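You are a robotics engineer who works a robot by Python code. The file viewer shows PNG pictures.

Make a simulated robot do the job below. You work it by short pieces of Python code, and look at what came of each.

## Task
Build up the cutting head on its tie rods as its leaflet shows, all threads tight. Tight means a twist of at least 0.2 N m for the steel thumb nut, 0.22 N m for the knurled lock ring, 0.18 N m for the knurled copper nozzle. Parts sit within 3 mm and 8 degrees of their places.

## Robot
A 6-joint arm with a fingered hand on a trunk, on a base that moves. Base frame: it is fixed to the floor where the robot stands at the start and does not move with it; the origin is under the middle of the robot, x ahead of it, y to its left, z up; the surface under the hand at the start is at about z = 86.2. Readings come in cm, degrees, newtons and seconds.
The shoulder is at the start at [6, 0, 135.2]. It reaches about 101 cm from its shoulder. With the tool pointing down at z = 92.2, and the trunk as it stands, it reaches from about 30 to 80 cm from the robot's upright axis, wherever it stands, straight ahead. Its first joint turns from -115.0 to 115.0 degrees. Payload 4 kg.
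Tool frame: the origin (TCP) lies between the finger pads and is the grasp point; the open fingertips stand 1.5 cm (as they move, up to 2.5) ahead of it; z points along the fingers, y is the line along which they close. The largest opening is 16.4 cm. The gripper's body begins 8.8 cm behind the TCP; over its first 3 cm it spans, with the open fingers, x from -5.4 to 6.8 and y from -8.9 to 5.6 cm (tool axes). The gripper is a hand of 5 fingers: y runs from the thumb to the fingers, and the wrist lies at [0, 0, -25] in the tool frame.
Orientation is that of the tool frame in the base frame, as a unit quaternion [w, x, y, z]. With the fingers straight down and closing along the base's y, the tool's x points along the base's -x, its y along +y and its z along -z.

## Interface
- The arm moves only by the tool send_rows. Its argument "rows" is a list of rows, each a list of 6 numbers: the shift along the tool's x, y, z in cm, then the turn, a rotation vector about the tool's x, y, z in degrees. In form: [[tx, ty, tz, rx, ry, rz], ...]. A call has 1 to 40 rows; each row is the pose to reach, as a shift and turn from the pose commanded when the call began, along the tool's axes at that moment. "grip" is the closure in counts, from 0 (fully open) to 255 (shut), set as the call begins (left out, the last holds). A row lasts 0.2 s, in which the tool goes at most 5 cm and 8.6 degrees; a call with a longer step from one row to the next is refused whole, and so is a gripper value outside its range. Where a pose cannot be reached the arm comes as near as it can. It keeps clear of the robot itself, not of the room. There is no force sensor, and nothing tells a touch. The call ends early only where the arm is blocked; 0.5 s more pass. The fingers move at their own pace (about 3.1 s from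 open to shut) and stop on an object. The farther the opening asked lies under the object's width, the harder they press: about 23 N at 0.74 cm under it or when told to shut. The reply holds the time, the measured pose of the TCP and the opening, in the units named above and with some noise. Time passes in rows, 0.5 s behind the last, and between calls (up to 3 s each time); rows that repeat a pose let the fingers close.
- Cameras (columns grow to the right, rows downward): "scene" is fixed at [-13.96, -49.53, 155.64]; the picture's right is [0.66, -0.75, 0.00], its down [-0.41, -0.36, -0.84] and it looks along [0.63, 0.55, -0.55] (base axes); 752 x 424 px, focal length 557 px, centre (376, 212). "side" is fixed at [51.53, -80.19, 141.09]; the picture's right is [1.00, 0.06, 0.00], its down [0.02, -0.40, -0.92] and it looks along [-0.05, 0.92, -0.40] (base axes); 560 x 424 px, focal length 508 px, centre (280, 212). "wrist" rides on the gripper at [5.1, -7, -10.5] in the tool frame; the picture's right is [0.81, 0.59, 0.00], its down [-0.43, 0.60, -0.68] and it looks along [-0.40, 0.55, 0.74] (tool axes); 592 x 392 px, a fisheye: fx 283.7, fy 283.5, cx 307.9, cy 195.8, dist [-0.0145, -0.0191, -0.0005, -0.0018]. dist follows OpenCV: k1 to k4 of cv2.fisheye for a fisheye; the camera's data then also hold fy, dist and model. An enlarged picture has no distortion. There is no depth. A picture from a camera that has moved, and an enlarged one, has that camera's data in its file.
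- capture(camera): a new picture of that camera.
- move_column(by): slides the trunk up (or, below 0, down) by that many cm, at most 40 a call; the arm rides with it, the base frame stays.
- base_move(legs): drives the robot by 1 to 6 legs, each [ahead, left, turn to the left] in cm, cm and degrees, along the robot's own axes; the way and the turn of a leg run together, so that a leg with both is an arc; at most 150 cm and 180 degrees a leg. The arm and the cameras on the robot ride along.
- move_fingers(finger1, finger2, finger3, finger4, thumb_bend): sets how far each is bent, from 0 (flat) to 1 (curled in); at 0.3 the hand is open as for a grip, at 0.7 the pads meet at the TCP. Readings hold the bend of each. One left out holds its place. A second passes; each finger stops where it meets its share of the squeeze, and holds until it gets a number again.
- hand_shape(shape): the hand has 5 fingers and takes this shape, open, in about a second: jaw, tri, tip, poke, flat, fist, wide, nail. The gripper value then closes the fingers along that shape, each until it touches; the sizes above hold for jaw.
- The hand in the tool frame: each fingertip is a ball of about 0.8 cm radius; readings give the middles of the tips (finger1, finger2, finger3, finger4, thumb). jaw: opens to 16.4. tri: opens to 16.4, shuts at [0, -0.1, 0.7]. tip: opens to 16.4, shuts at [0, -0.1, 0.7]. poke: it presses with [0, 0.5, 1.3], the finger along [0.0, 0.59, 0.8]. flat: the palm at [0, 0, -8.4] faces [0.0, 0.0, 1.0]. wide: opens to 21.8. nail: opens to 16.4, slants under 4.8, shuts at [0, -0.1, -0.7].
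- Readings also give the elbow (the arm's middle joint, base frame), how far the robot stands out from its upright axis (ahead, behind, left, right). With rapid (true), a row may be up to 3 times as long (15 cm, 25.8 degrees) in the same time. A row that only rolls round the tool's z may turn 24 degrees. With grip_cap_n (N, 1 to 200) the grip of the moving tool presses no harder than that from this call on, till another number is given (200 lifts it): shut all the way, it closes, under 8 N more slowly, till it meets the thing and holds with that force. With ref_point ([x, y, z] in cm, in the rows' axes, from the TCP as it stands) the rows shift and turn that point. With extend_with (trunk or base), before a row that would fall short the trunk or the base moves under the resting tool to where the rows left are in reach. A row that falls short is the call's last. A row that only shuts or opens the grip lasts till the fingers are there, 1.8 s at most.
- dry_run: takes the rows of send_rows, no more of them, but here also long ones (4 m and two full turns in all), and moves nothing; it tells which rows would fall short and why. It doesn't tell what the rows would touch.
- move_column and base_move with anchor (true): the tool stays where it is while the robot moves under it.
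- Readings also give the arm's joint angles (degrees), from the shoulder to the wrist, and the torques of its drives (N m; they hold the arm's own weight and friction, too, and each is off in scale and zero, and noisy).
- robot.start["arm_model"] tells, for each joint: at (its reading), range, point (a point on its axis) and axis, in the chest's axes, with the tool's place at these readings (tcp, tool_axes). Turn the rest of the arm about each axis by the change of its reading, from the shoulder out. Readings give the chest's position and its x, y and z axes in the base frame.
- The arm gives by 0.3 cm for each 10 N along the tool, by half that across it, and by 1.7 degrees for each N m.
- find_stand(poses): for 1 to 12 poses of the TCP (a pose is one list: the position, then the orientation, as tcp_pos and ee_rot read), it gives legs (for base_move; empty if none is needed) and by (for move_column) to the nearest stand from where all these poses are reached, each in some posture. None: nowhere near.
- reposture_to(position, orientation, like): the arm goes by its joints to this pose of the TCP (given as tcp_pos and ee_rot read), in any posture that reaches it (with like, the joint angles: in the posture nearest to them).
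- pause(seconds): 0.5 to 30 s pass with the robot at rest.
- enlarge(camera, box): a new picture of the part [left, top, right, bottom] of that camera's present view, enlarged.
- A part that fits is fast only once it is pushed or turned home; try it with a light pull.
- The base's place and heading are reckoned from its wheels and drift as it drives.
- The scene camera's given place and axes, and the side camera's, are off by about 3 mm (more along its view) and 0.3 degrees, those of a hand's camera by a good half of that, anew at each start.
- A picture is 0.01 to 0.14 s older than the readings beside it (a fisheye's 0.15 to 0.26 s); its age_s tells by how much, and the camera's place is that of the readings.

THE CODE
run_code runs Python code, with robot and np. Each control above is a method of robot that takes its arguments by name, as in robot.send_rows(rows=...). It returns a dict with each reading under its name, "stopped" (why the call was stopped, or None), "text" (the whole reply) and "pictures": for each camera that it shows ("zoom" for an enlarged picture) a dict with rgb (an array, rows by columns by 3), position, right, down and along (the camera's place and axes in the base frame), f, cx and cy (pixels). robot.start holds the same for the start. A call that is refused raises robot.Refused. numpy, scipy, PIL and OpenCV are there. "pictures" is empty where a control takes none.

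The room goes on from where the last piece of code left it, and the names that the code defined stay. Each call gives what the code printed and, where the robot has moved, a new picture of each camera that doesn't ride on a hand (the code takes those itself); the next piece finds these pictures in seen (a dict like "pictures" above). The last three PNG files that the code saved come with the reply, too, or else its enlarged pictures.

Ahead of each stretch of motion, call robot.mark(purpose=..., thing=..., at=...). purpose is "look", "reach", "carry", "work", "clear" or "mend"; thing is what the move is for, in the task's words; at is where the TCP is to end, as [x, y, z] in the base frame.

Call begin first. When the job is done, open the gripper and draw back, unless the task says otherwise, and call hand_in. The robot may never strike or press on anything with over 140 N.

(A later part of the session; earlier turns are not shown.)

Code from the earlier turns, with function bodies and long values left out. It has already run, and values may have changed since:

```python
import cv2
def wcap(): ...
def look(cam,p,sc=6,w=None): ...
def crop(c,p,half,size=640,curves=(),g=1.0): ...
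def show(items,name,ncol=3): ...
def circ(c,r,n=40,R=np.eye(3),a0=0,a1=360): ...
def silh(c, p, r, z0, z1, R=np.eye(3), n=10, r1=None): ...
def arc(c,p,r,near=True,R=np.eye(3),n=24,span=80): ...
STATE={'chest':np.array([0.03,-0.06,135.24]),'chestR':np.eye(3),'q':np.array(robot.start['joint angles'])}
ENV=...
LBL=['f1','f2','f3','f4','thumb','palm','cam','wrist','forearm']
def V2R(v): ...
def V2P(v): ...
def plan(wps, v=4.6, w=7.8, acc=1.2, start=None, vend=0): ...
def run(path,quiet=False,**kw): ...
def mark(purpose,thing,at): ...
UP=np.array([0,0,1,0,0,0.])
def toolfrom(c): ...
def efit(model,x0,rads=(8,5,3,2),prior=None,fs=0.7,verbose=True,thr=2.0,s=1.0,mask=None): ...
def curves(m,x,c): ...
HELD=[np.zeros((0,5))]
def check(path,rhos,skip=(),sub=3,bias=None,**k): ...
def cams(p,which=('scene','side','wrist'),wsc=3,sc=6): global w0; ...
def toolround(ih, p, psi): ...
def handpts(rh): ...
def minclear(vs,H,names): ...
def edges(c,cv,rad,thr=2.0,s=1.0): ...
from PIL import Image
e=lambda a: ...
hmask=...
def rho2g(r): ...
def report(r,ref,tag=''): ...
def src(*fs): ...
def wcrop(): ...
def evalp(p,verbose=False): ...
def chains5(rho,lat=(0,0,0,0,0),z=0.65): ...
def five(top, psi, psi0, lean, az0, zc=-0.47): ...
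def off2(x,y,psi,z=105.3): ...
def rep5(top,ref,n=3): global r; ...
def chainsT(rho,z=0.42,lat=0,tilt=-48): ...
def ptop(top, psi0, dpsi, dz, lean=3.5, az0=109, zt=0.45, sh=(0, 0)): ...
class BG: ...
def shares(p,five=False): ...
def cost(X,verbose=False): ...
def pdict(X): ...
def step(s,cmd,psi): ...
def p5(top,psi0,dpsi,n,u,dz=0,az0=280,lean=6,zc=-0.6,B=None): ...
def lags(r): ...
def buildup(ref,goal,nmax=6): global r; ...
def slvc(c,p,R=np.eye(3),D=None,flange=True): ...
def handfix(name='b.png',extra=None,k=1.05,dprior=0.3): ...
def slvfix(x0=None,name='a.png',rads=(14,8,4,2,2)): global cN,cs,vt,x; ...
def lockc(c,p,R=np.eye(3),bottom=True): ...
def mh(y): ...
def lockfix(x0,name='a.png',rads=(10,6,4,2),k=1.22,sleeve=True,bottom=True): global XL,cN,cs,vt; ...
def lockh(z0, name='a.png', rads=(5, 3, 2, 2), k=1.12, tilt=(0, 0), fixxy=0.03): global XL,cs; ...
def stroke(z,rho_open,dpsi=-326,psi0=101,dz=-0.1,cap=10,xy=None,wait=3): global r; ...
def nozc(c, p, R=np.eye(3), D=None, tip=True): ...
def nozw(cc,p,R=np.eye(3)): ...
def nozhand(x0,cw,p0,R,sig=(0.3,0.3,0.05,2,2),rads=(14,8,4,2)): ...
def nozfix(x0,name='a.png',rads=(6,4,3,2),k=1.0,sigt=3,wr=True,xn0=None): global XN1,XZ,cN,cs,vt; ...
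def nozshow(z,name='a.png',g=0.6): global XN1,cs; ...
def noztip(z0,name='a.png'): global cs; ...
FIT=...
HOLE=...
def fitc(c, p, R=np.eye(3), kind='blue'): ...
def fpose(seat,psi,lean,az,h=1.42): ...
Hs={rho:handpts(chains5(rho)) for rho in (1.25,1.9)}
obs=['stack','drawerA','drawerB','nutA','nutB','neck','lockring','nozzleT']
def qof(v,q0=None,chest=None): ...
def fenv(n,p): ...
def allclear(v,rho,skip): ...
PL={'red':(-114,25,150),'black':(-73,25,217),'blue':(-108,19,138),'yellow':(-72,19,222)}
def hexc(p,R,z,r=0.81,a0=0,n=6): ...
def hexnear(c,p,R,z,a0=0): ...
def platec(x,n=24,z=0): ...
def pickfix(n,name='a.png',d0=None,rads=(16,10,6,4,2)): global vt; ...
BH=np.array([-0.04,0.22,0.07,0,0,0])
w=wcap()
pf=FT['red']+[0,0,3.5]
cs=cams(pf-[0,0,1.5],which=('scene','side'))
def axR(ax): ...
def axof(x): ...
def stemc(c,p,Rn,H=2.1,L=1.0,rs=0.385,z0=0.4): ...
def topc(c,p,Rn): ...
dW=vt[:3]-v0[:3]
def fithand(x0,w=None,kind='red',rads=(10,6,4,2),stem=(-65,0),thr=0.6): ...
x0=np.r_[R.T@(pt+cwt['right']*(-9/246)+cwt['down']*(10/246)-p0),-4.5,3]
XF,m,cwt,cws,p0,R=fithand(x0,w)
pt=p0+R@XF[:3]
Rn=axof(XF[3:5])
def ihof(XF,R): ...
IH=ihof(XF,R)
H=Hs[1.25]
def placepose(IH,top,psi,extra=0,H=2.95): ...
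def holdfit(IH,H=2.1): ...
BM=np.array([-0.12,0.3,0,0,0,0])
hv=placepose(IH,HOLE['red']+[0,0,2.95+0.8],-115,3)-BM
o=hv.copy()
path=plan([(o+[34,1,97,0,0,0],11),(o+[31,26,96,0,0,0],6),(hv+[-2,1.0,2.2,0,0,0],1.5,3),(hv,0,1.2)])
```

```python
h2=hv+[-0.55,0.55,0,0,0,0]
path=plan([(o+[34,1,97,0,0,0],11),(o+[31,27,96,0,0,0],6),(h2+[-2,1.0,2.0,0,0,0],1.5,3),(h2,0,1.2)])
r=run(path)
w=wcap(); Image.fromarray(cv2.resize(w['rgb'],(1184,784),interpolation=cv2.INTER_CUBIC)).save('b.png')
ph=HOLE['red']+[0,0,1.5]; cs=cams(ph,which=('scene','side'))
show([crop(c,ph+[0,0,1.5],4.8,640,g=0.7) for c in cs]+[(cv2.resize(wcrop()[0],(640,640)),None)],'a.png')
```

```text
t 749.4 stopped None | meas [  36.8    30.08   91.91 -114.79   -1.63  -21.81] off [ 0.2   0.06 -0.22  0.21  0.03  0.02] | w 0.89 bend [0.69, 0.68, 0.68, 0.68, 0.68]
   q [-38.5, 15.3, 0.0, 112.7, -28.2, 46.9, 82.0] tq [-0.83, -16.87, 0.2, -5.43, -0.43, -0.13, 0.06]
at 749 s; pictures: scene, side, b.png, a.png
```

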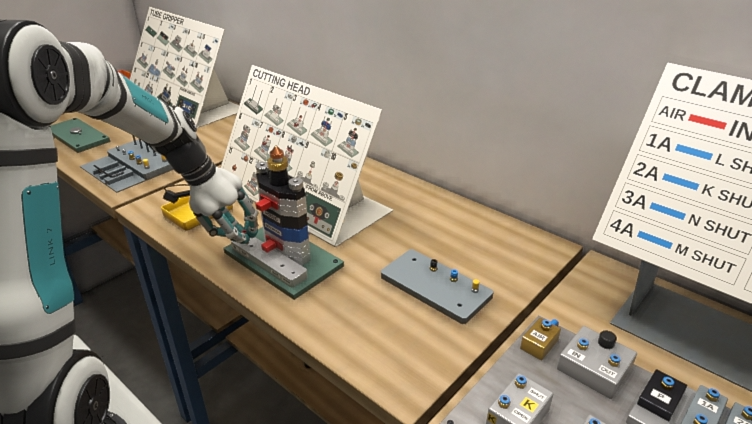

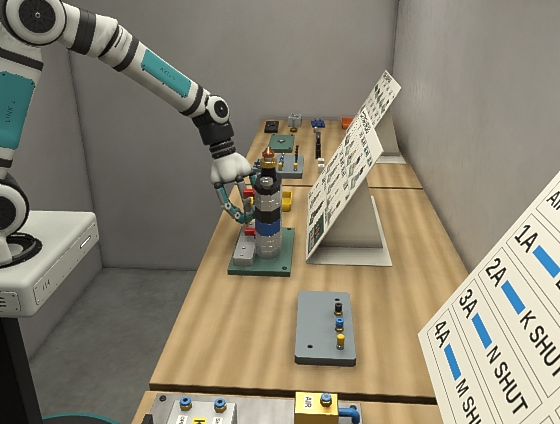

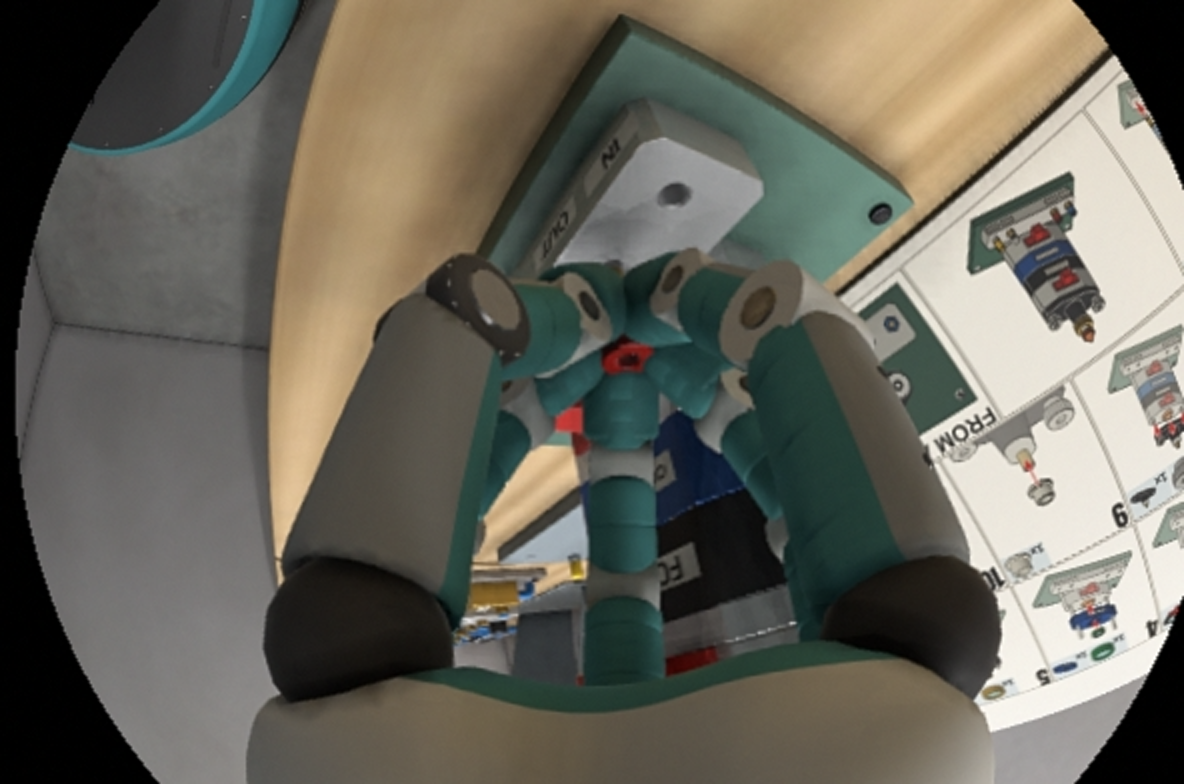

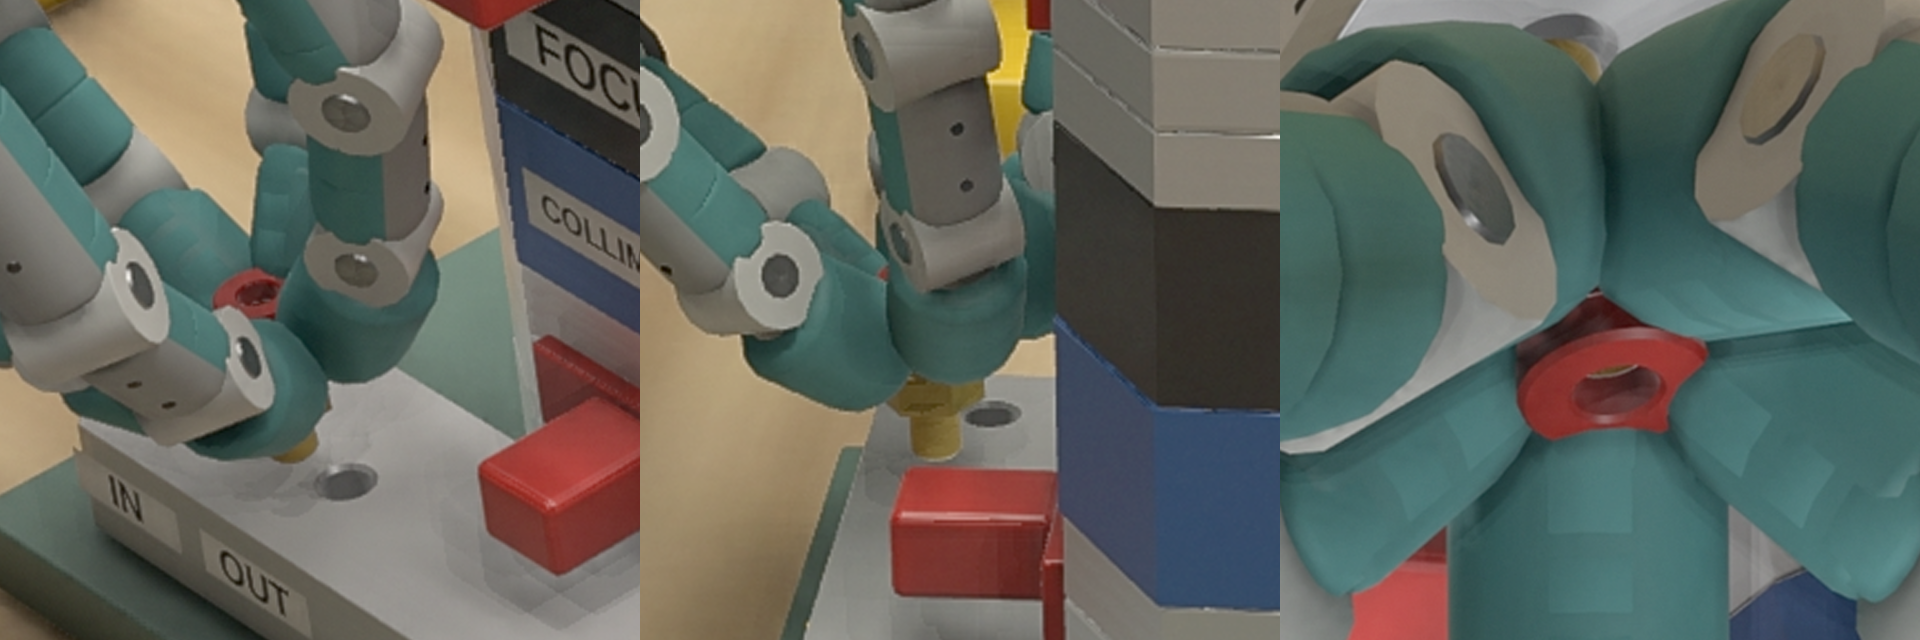

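```python
def tiltnow(IH,R): a=R@IH[1][:,2]; return np.degrees(np.arctan2(a[:2],a[2]))
def stemfix(n,s0=None,name='a.png',rads=(14,8,4,2),which=('scene','side'),kind=None,stem=(-60,-10),wrads=(10,6,4,2),k=0.92):
    global XF,IH,SE,cs
    w=wcap(); v0=toolfrom(w); p0,R=V2P(v0); H=2.45 if n=='yellow' else 2.1; rs=0.29 if n=='yellow' else 0.385
    XF,mw,cwt,cws,p0,R=fithand(np.r_[XF[:3],tiltnow(IH,R)],w,kind=n,stem=stem,rads=wrads); IH=ihof(XF,R); t0=XF[3:5].copy(); Rn=axof(t0); pt=p0+R@XF[:3]
    sw=pt-Rn[:,2]*(H+0.85); vt=STATE['meas']+np.r_[TM,0,0,0]
    if s0 is None: s0=sw+STATE['meas'][:3]-v0[:3]+TS
    cs=cams(s0+[0,0,0.6],which=which)
    def m(x):
        Rn=axof(x[3:5]); ax=Rn[:,2]; return [(c,cv) for c in cs for cv in silh(c,x[:3],rs,0.12,0.5,Rn,n=8)+[arc(c,x[:3]+ax*0.02,rs-0.05,True,Rn,n=16,span=70)]]
    x=efit(m,np.r_[s0,t0],rads=rads,mask=hmask(vt,k),prior=lambda x:np.r_[(x[3:5]-t0)/1.0,(x[:3]-s0)/0.5],thr=1.2); SE=x
    print('in hand',XF[:3].round(2),'tilt by wrist',t0.round(1),'fit',x[3:5].round(1),'| stem end',x[:3].round(3),'- hole',(x[:3]-HOLE[n]).round(3),'| TS',(x[:3]-(sw+STATE['meas'][:3]-v0[:3])).round(2))
    show([crop(c,x[:3]+[0,0,0.3],1.8,600,g=0.7,curves=curves(m,x,c)+[circ(HOLE[n],rs+0.1,24)]) for c in cs]+[crop(cwt,pt,1.3,600,g=0.6,curves=curves(mw,XF,cwt)),crop(cws,sw,1.3,600,g=0.6,curves=curves(mw,XF,cws))],name,ncol=2); return x
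TM=np.array([-0.12,0.25,0]); TS=np.array([-0.05,0.1,-0.05])
x=stemfix('red',rads=(24,14,8,4,2))
```

```text
fit: n 62 of 70 med 0.31 in1px 0.97
  fit: n 53 of 64 med 0.25 in1px 1.00
in hand [0.02 0.15 0.04] tilt by wrist [-3.5  1.4] fit [-3.5  1.5] | stem end [36.92 30.07 88.95] - hole [-0.48  0.51  0.61] | TS [-0.21  0.11 -0.04]
at 749 s; pictures: a.png
```

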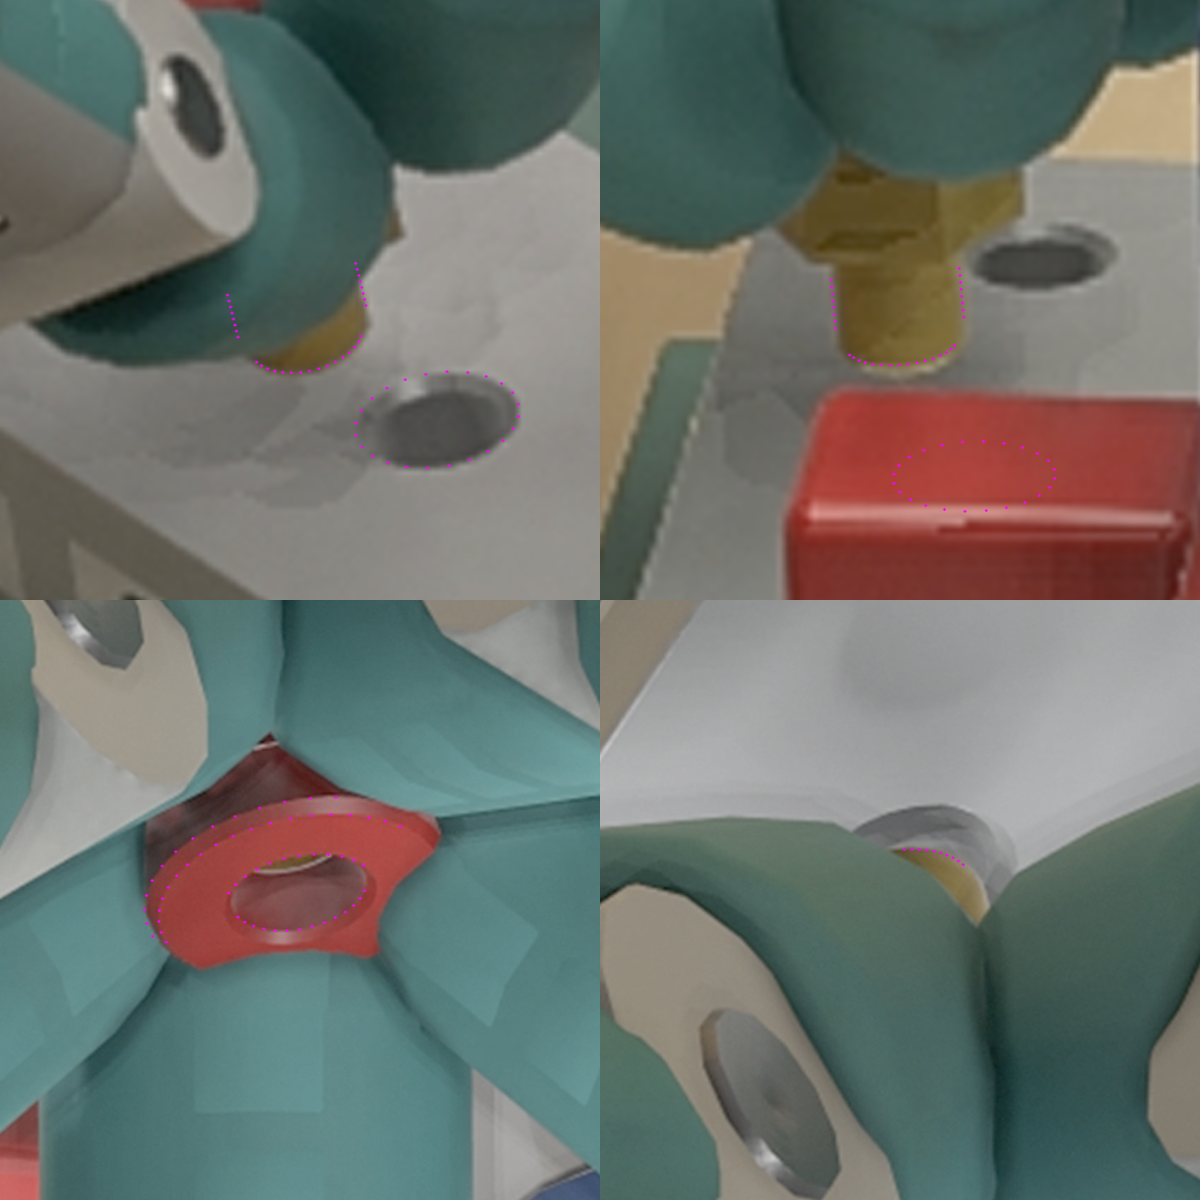

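```python
ref=list(STATE['r']['joint torques']); c=STATE['cmd'].copy(); g=c+[0.48,-0.51,-0.05,0,0,0]
g2=g.copy(); g2[4:]*=21/np.hypot(*g[4:]); q=IH[0]-IH[1][:,2]*2.95; g2[:3]+=V2R(g)@q-V2R(g2)@q
r=run(plan([g2],v=0.4,acc=0.4)); report(r,ref)
TS=np.array([-0.21,0.11,-0.04]); x=stemfix('red')
print(allclear(STATE['meas']+np.r_[TM,0,0,0],1.25,('manifold',)))
```

```text
t 750.3 stopped None | meas [  37.18   29.49   92.12 -114.75   -1.56  -21.03] off [ 0.06  0.01  0.03  0.25  0.04 -0.09] | w 0.9 bend [0.69, 0.68, 0.68, 0.68, 0.68]
   q [-37.1, 15.3, 0.0, 112.5, -27.0, 46.5, 79.9] tq [-0.22, -16.65, 0.0, -5.92, -0.27, -0.01, -0.05]
 750.3 None psi -115 tq7 -0.05 Mz 0.07 F u -0.3 n -0.1 up 0.9 off [0.06 0.01 0.03] 
     rho [1.24 1.23 1.3  1.15 1.27] z [0.59 0.76 0.66 0.71 0.62] lag [ 2. -1. -6.  5. -0.]
  fit: n 62 of 70 med 0.31 in1px 0.92
  fit: n 51 of 64 med 0.44 in1px 0.94
in hand [0.02 0.18 0.03] tilt by wrist [-2.5  0.2] fit [-2.5  0.3] | stem end [37.41 29.53 88.99] - hole [ 0.   -0.02  0.65] | TS [-0.07  0.11 -0.22]
[(0.19, 'drawerB', 'f3'), (0.48, 'stack', 'f2')]
at 750 s; pictures: scene, side, a.png
```

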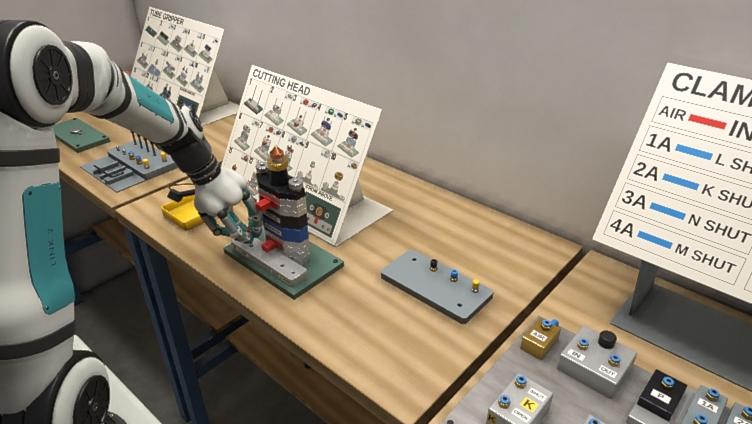

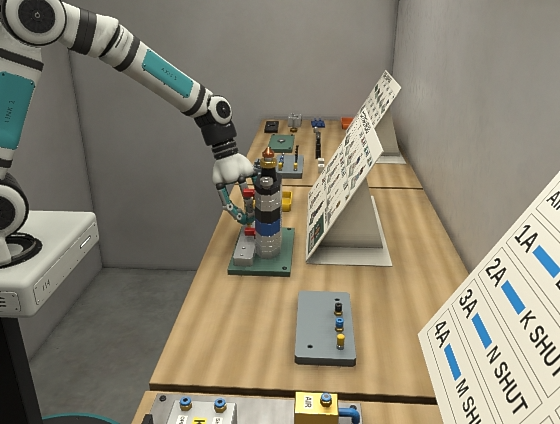

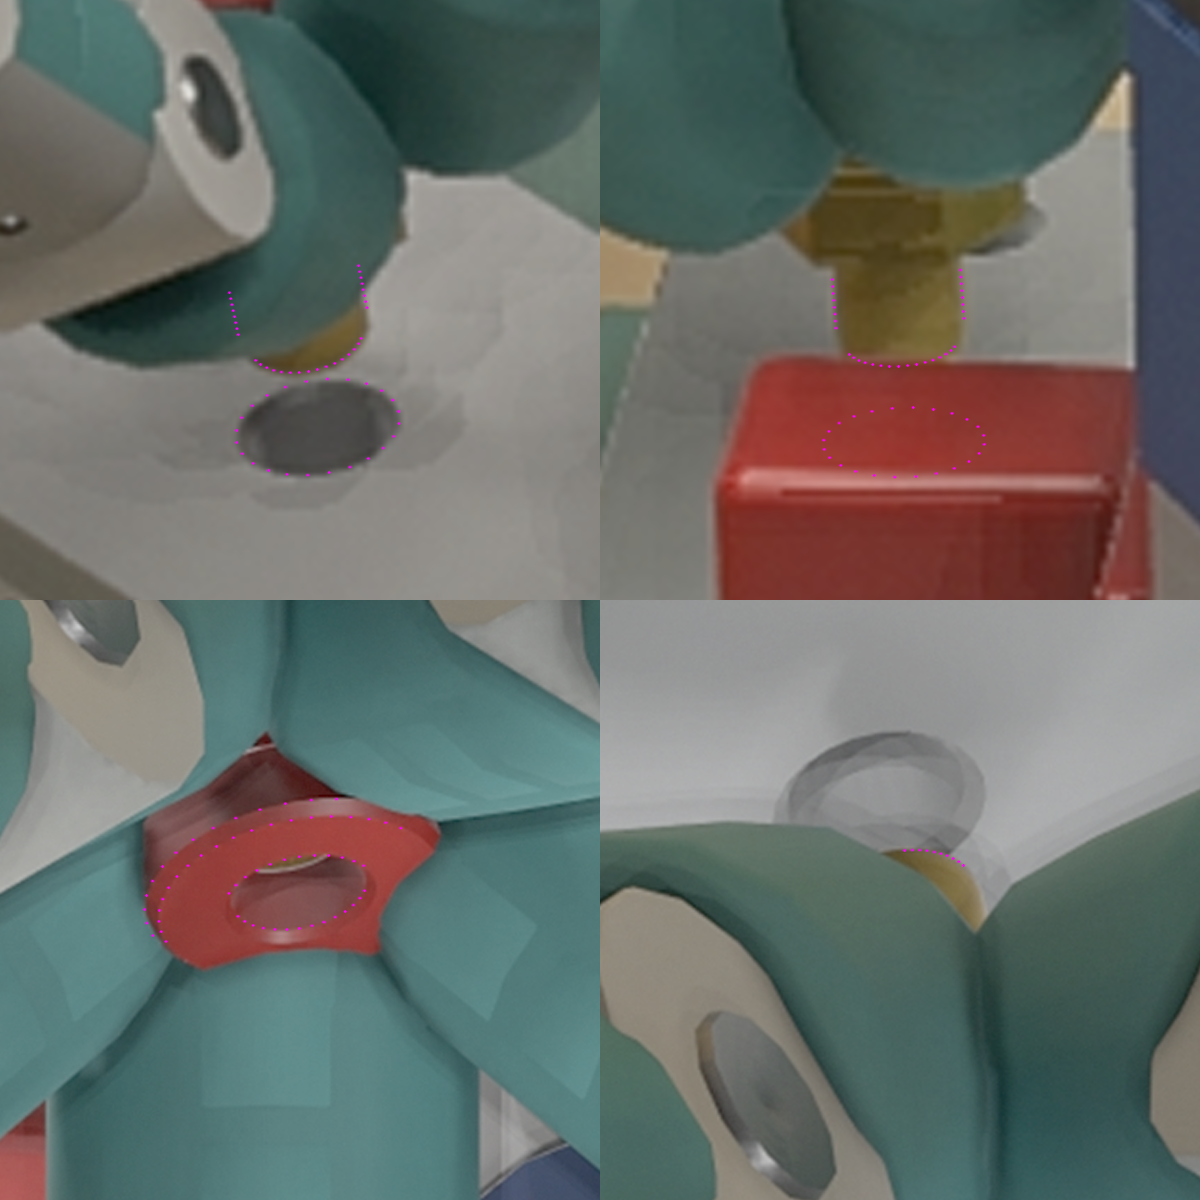

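```python
ref=list(STATE['r']['joint torques']); c=STATE['cmd'].copy(); C0=c.copy(); M0=STATE['meas'].copy()
r=run(plan([c+[0,0.01,-1.05,0,0,0]],v=0.3,acc=0.4)); report(r,ref)
def holeshow(n,name='a.png'):
    p=HOLE[n]; cs=cams(p+[0,0,1],which=('scene','side')); H=2.45 if n=='yellow' else 2.1
    w=wcap(); cw=look('wrist',p+[0,0,1],sc=4,w=w)
    show([crop(c,p+[0,0,0.9],2.4,640,g=0.65,curves=[circ(p,0.48,16),circ(p+[0,0,H],0.33,16),circ(p+[0,0,H],0.66,24)]) for c in cs]+[crop(cw,p+[0,0,1.2],2.6,640,g=0.7)],name)
holeshow('red')
```

```text
t 751.6 stopped None | meas [  37.22   29.39   91.   -114.85   -1.44  -21.11] off [ 0.1  -0.1  -0.04  0.15  0.15 -0.17] | w 0.91 bend [0.69, 0.68, 0.68, 0.68, 0.68]
   q [-37.2, 16.4, 0.0, 112.9, -27.6, 45.3, 80.9] tq [-0.44, -17.88, 0.08, -5.36, -0.27, -0.14, 0.0]
 751.6 None psi -115 tq7 0.00 Mz 0.01 F u -0.2 n -0.5 up -0.1 off [ 0.1  -0.1  -0.04] 
     rho [1.24 1.23 1.3  1.15 1.09] z [0.59 0.76 0.66 0.71 0.53] lag [ 2. -1. -6.  5.  1.]
at 752 s; pictures: scene, side, a.png
```

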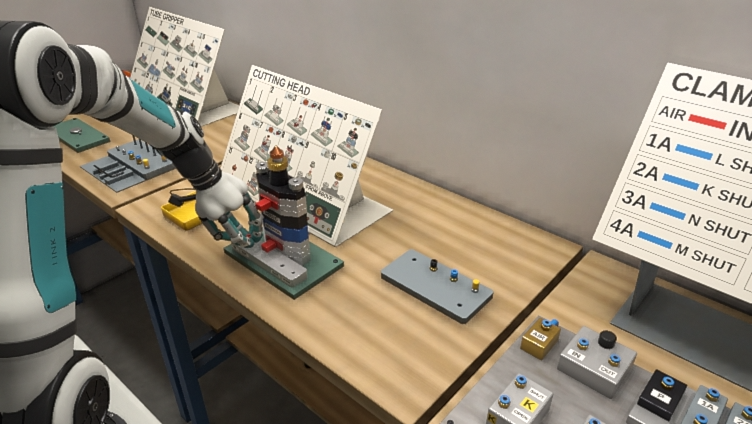

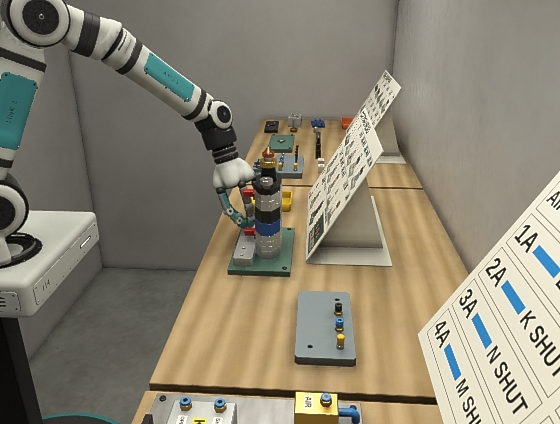

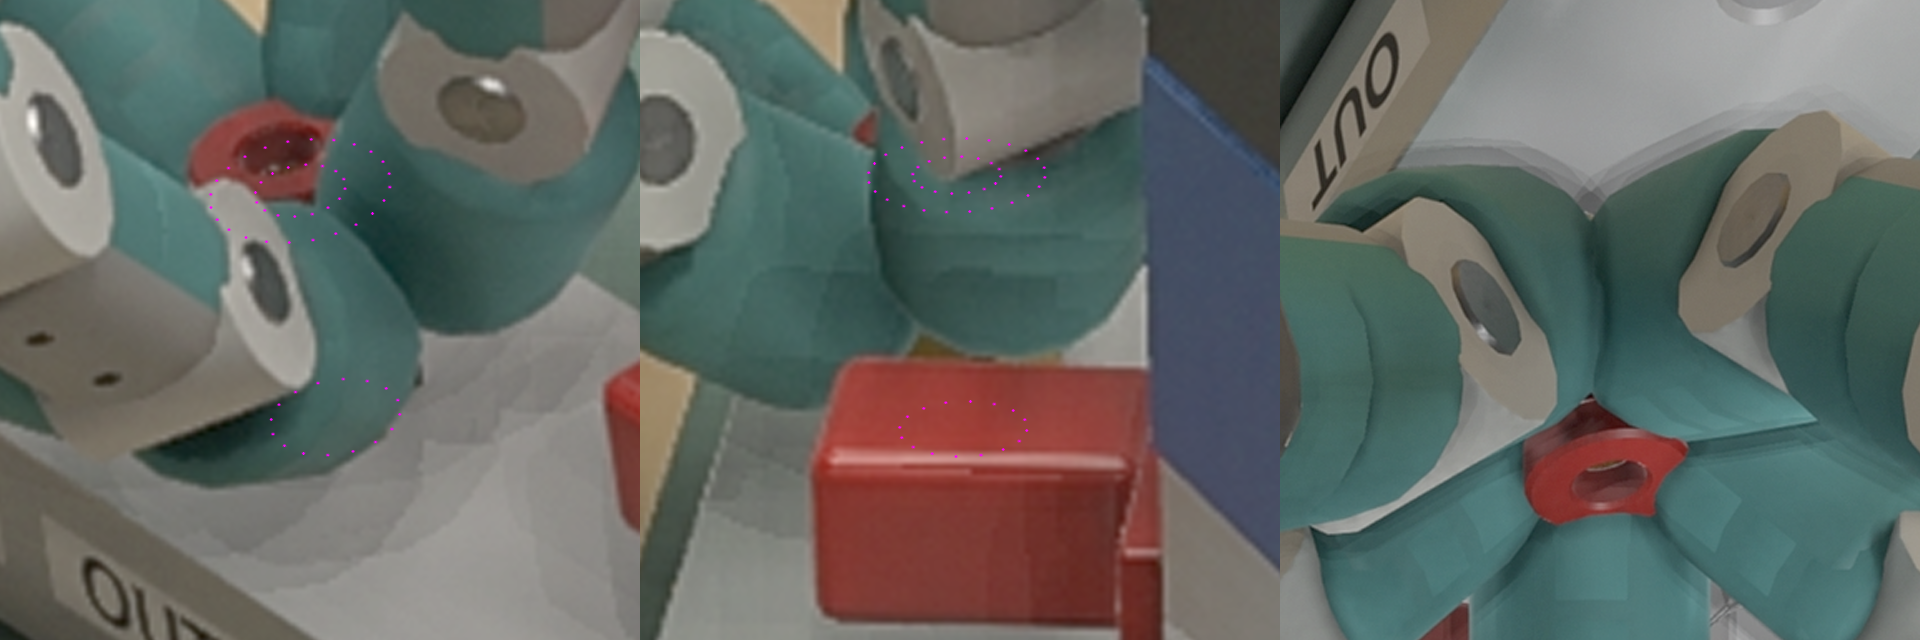

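```python
mark('work','red push-in fitting',[37.2,29.7,90.5])
c=STATE['cmd'].copy()
r=run(plan([c+[0.06,-0.02,-0.9,0,0,0]],v=0.25,acc=0.4)); report(r,ref)
holeshow('red')
```

```text
t 752.6 stopped None | meas [  37.25   29.52   90.37 -115.01   -1.41  -21.1 ] off [ 0.07  0.05  0.23 -0.01  0.18 -0.16] | w 0.83 bend [0.69, 0.68, 0.67, 0.69, 0.68]
   q [-37.2, 16.9, 0.0, 113.0, -28.1, 44.7, 81.5] tq [-0.85, -13.35, -0.1, -3.75, 0.52, -0.77, 0.05]
 752.6 None psi -115 tq7 0.05 Mz -0.08 F u 3.0 n -0.2 up -8.6 off [0.07 0.05 0.23] 
     rho [1.04 1.43 1.28 1.12 1.09] z [0.64 0.69 0.72 0.61 0.53] lag [ 1. -6. -1. -1.  1.]
at 753 s; pictures: scene, side, a.png
```

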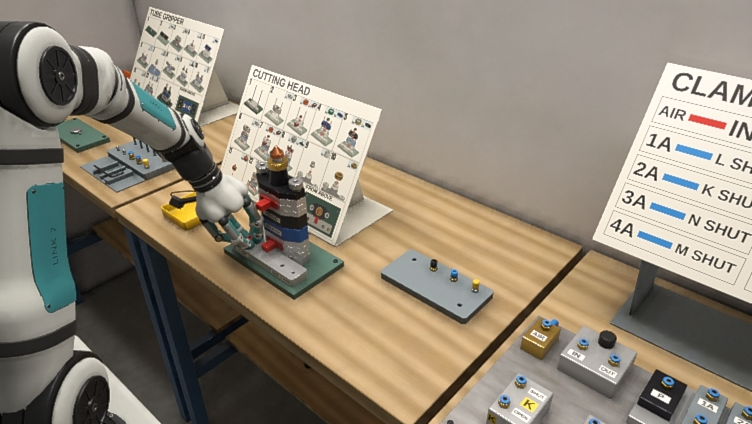

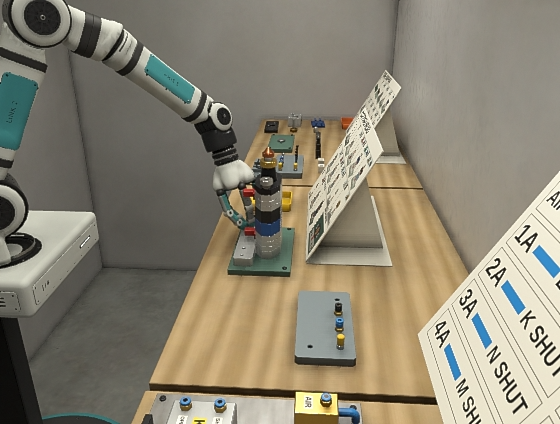

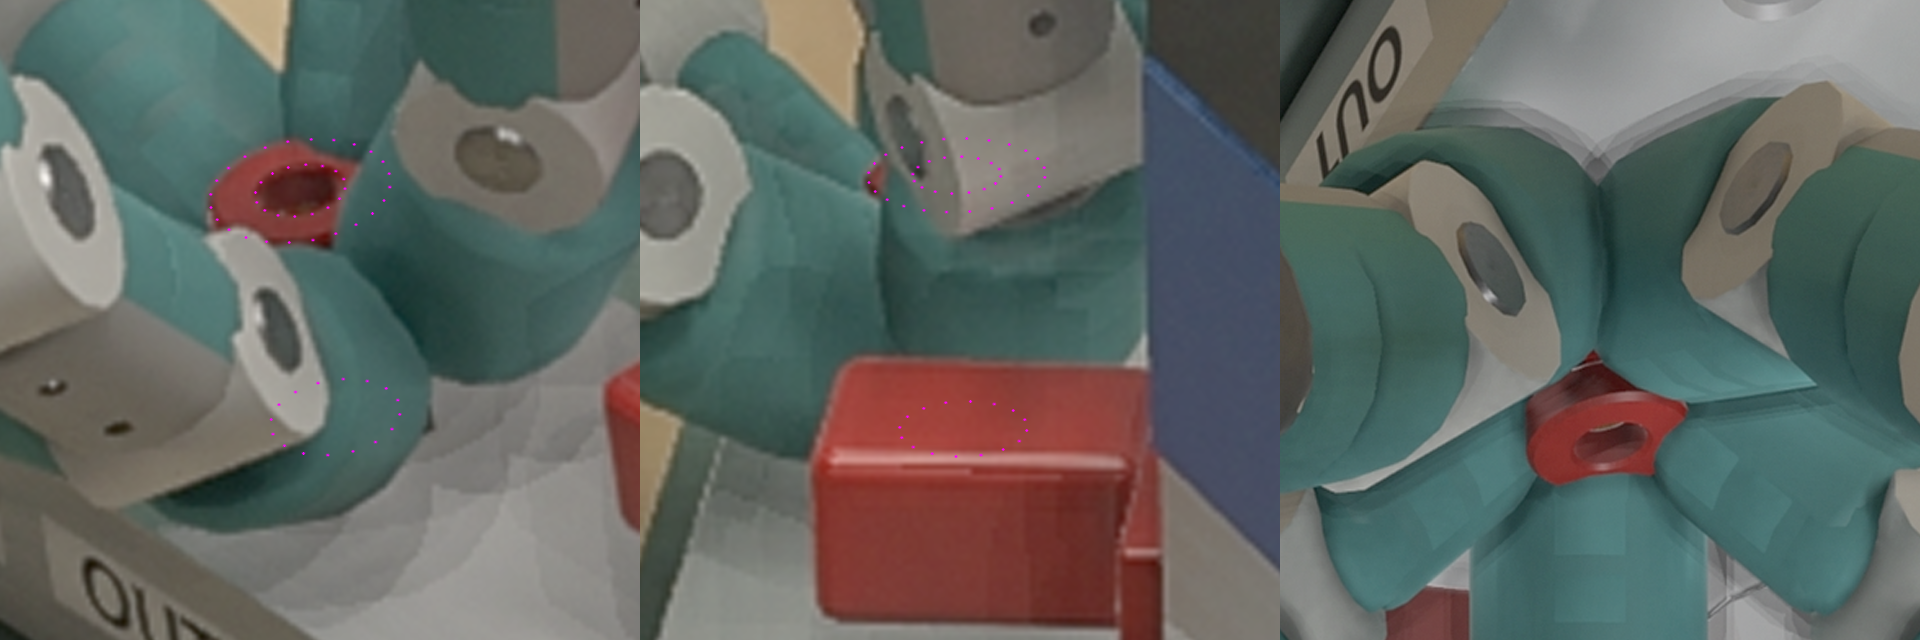

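```python
c=STATE['cmd'].copy()
r=run([c+[-0.02,-0.02,-0.25,0,0,0],c+[-0.03,-0.04,-0.5,0,0,0]]); report(r,ref)
g=c.copy(); g[2]=90.95; g[:2]+=[-0.02,-0.02]
r=run(plan([g],v=0.45,acc=0.5)); report(r,ref)
holeshow('red')
```

```text
t 753.3 stopped None | meas [  37.15   29.56   90.45 -114.85   -1.21  -21.38] off [ 0.    0.13  0.81  0.15  0.38 -0.44] | w 0.84 bend [0.7, 0.67, 0.67, 0.69, 0.68]
   q [-37.3, 17.0, 0.0, 113.2, -28.5, 44.3, 82.0] tq [-1.44, -9.34, 0.02, -1.54, 1.39, -0.46, 0.03]
 753.3 None psi -115 tq7 0.03 Mz -0.12 F u 2.9 n -2.5 up -14.0 off [0.   0.13 0.81] 
     rho [1.02 1.43 1.28 1.11 0.98] z [0.43 0.69 0.72 0.67 0.65] lag [-6. -6. -1.  7.  4.]
t 754.3 stopped None | meas [  37.18   29.43   90.55 -114.91   -1.47  -20.93] off [ 0.02 -0.02 -0.4   0.09  0.13  0.01] | w 0.83 bend [0.69, 0.68, 0.68, 0.69, 0.68]
   q [-37.1, 16.5, 0.0, 113.1, -27.8, 44.9, 81.1] tq [-0.31, -19.82, -0.05, -5.98, -0.28, 0.19, 0.0]
 754.3 None psi -115 tq7 0.00 Mz 0.01 F u -1.6 n -1.8 up 3.9 off [ 0.02 -0.02 -0.4 ] 
     rho [1.1  1.34 1.26 1.09 1.13] z [0.58 0.69 0.72 0.63 0.62] lag [ 2.  3. -1.  4. -2.]
at 754 s; pictures: scene, side, a.png
```

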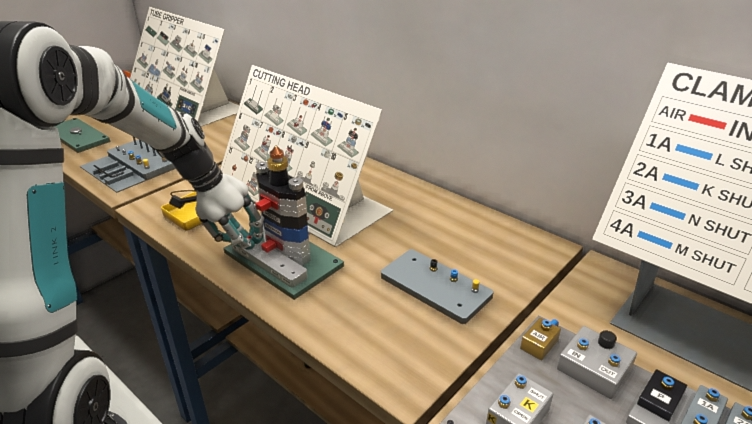

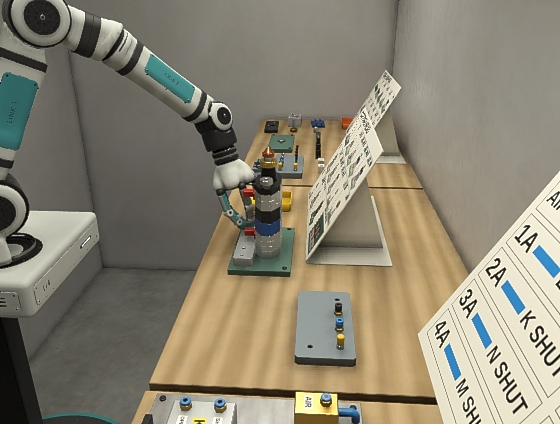

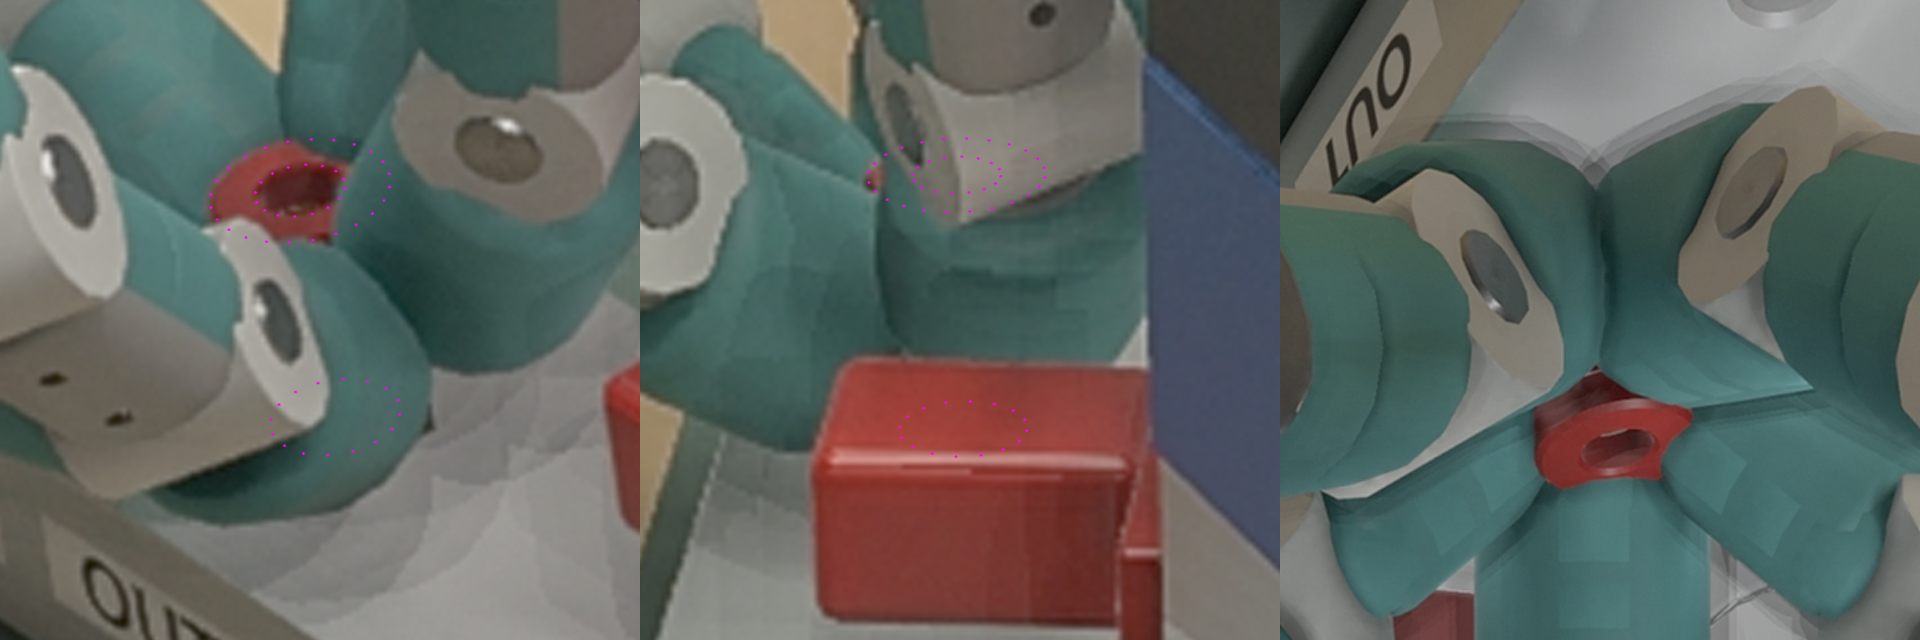

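```python
HELD[0]=np.zeros((0,5)); fenv('red',HOLE['red']); LEFT=['black','blue','yellow']
def roundpalm(H):
    H=H.copy(); k=H[:,4]==5; rr=np.hypot(H[k,0],H[k,1]); H[k,:2]*=np.minimum(1,6.0/np.maximum(rr,1e-6))[:,None]; return H
Hs={rho:roundpalm(handpts(chains5(rho))) for rho in (1.25,1.65,1.7,1.8,1.95,2.0)}
obs2=obs+['f_red']
res=[]
for az in range(195,240,5):
    for psi in range(-90,-55,3):
        vs=[fpose(HOLE['black']+[0,0,dz],psi,22,az,1.65) for dz in (0,0.7,1.4)]
        res.append((min(minclear(vs,Hs[1.25],obs2),minclear(vs[:1],Hs[1.65],obs2)),psi,az))
res.sort(key=lambda t:-t[0][0]); print(res[:6])
PL['black']=(res[0][1],26,res[0][2]); psi,lean,az=PL['black']
gp=fpose(FIT['black'],psi-60,lean,az-60,h=1.85)-BH; ax=-V2R(gp)[:,2]; hv=gp+np.r_[ax*1.5+[0,0,2.2],0,0,0]; print(allclear(gp+BH,1.95,('f_black',)),gp)
c=STATE['cmd'].copy(); o=hv.copy(); o[:3]=0; d1=np.r_[e(140)[:2]*0.62,0.8,0,0,0]; c1=c+d1*3.2; c1[4:]*=25/21
path=plan([(c+d1*0.9,0.5,0.6),(c1,1.5,1.5),(np.r_[31,25,96.5,c1[3:]],5),(o+[33,0,97,0,0,0],11),(hv+[-2,0.5,2,0,0,0],2),(hv,0,1.5)]); path=np.vstack([c-[0,0,0.25,0,0,0],path])
check(path,chains5(1.7),top=8,bias=np.r_[TM,0,0,0]+[0.05,-0.03,0,0,0,0])
```

```text
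[((0.24, 'stack', 'f3'), -69, 215), ((0.18, 'drawerB', 'f2'), -69, 210), ((0.16, 'stack', 'f2'), -69, 220), ((0.14, 'stack', 'f2'), -72, 210), ((0.14, 'stack', 'f3'), -66, 225), ((0.14, 'stack', 'f2'), -66, 230)]
[(0.23, 'holder', 'thumb')] [  57.14   -1.7    88.99 -129.      6.29  -25.23]
 rows 18 | every row is in reach
 clear: [(0.04, 'f_red', 'f2', 3), (0.12, 'stack', 'f2', 0), (0.24, 'drawerB', 'palm', 3), (0.34, 'manifold', 'thumb', 3), (0.77, 'drawerA', 'f3', 3), (2.15, 'f_black', 'thumb', 54), (2.24, 'nutB', 'palm', 0), (2.34, 'plate', 'thumb', 3)]
 q end [  2.  26.   0.  97. -18.  34.  50.] min [-41. -11.   0.  97. -32.  31.  50.] max [  2.  26.   0. 136. -18.  49.  87.] ik err 0.00
at 754 s; pictures: scene, side
```

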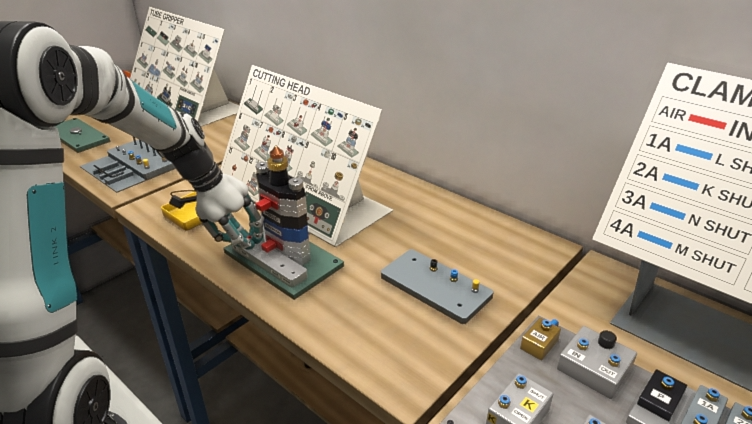

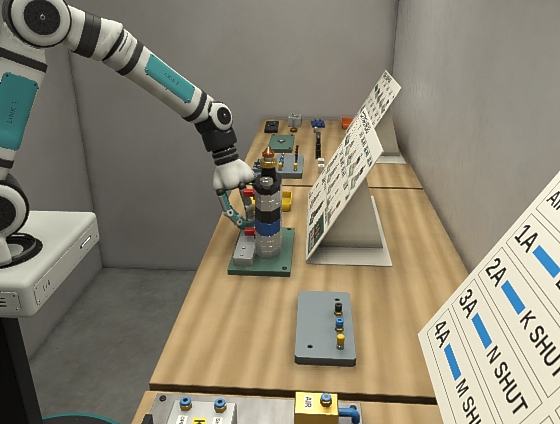

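```python
c=STATE['cmd'].copy(); u_=np.r_[e(150)[:2],0,0,0,0]
ca=c+u_*0.25+UP*0.8; ca[4:]*=23/21; cb=c+u_*1.9+UP*2.8; cb[4:]*=26/21
path=plan([(ca,0.4,0.6),(cb,1.5,1.5),(np.r_[31.5,25,96.5,cb[3:]],5),(o+[34,0,97,0,0,0],11),(hv+[-2,0.5,2,0,0,0],2),(hv,0,1.5)]); path=np.vstack([c-[0,0,0.25,0,0,0],path])
check(path,chains5(1.7),top=5,bias=np.r_[TM,0,0,0]+[0.05,-0.03,0,0,0,0])
mark('clear','red push-in fitting',[35.5,30.5,93.8])
r=run(path[:1],grip=rho2g(1.7),grip_cap_n=200)
mark('reach','black push-in fitting',[57.1,-1.5,89.0])
r=run(path[1:])
vt=pickfix('black',d0=np.array([-0.09,0.15,0.05]))
holeshow('red','b.png')
```

```text
rows 19 | every row is in reach
 clear: [(0.04, 'f_red', 'f2', 3), (0.12, 'stack', 'f2', 0), (0.22, 'drawerB', 'f3', 6), (0.34, 'manifold', 'thumb', 3), (0.77, 'drawerA', 'f3', 3)]
 q end [  2.  26.   0.  97. -18.  34.  50.] min [-42. -10.   0.  97. -33.  31.  50.] max [  2.  26.   0. 135. -18.  49.  88.] ik err 0.00
t 755.0 stopped None | meas [  37.18   29.45   90.6  -114.75   -1.75  -20.91] off [ 0.02 -0.   -0.1   0.25 -0.16  0.03] | w 1.01 bend [0.68, 0.66, 0.66, 0.67, 0.67]
   q [-37.1, 16.7, 0.0, 112.9, -27.6, 45.0, 80.9] tq [-0.38, -16.88, 0.48, -6.23, -0.4, -0.02, 0.03]
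t 759.2 stopped None | meas [  56.58   -1.44   92.57 -129.08    6.22  -25.11] off [ 0.03 -0.02  0.03 -0.08 -0.07  0.12] | w 1.84 bend [0.66, 0.66, 0.65, 0.66, 0.66]
   q [2.0, 26.3, 0.0, 96.9, -17.9, 34.0, 50.1] tq [-0.35, -21.57, 0.26, -6.05, -0.24, -0.46, 0.1]
  fit: n 170 of 332 med 0.30 in1px 0.88
true [  56.48   -1.27   92.49 -128.93    6.15  -24.92] turn [0.13 0.05 0.11] true-meas [-0.1   0.17 -0.08] true-cmd [-0.06  0.16 -0.05]
at 759 s; pictures: scene, side, a.png, b.png
```

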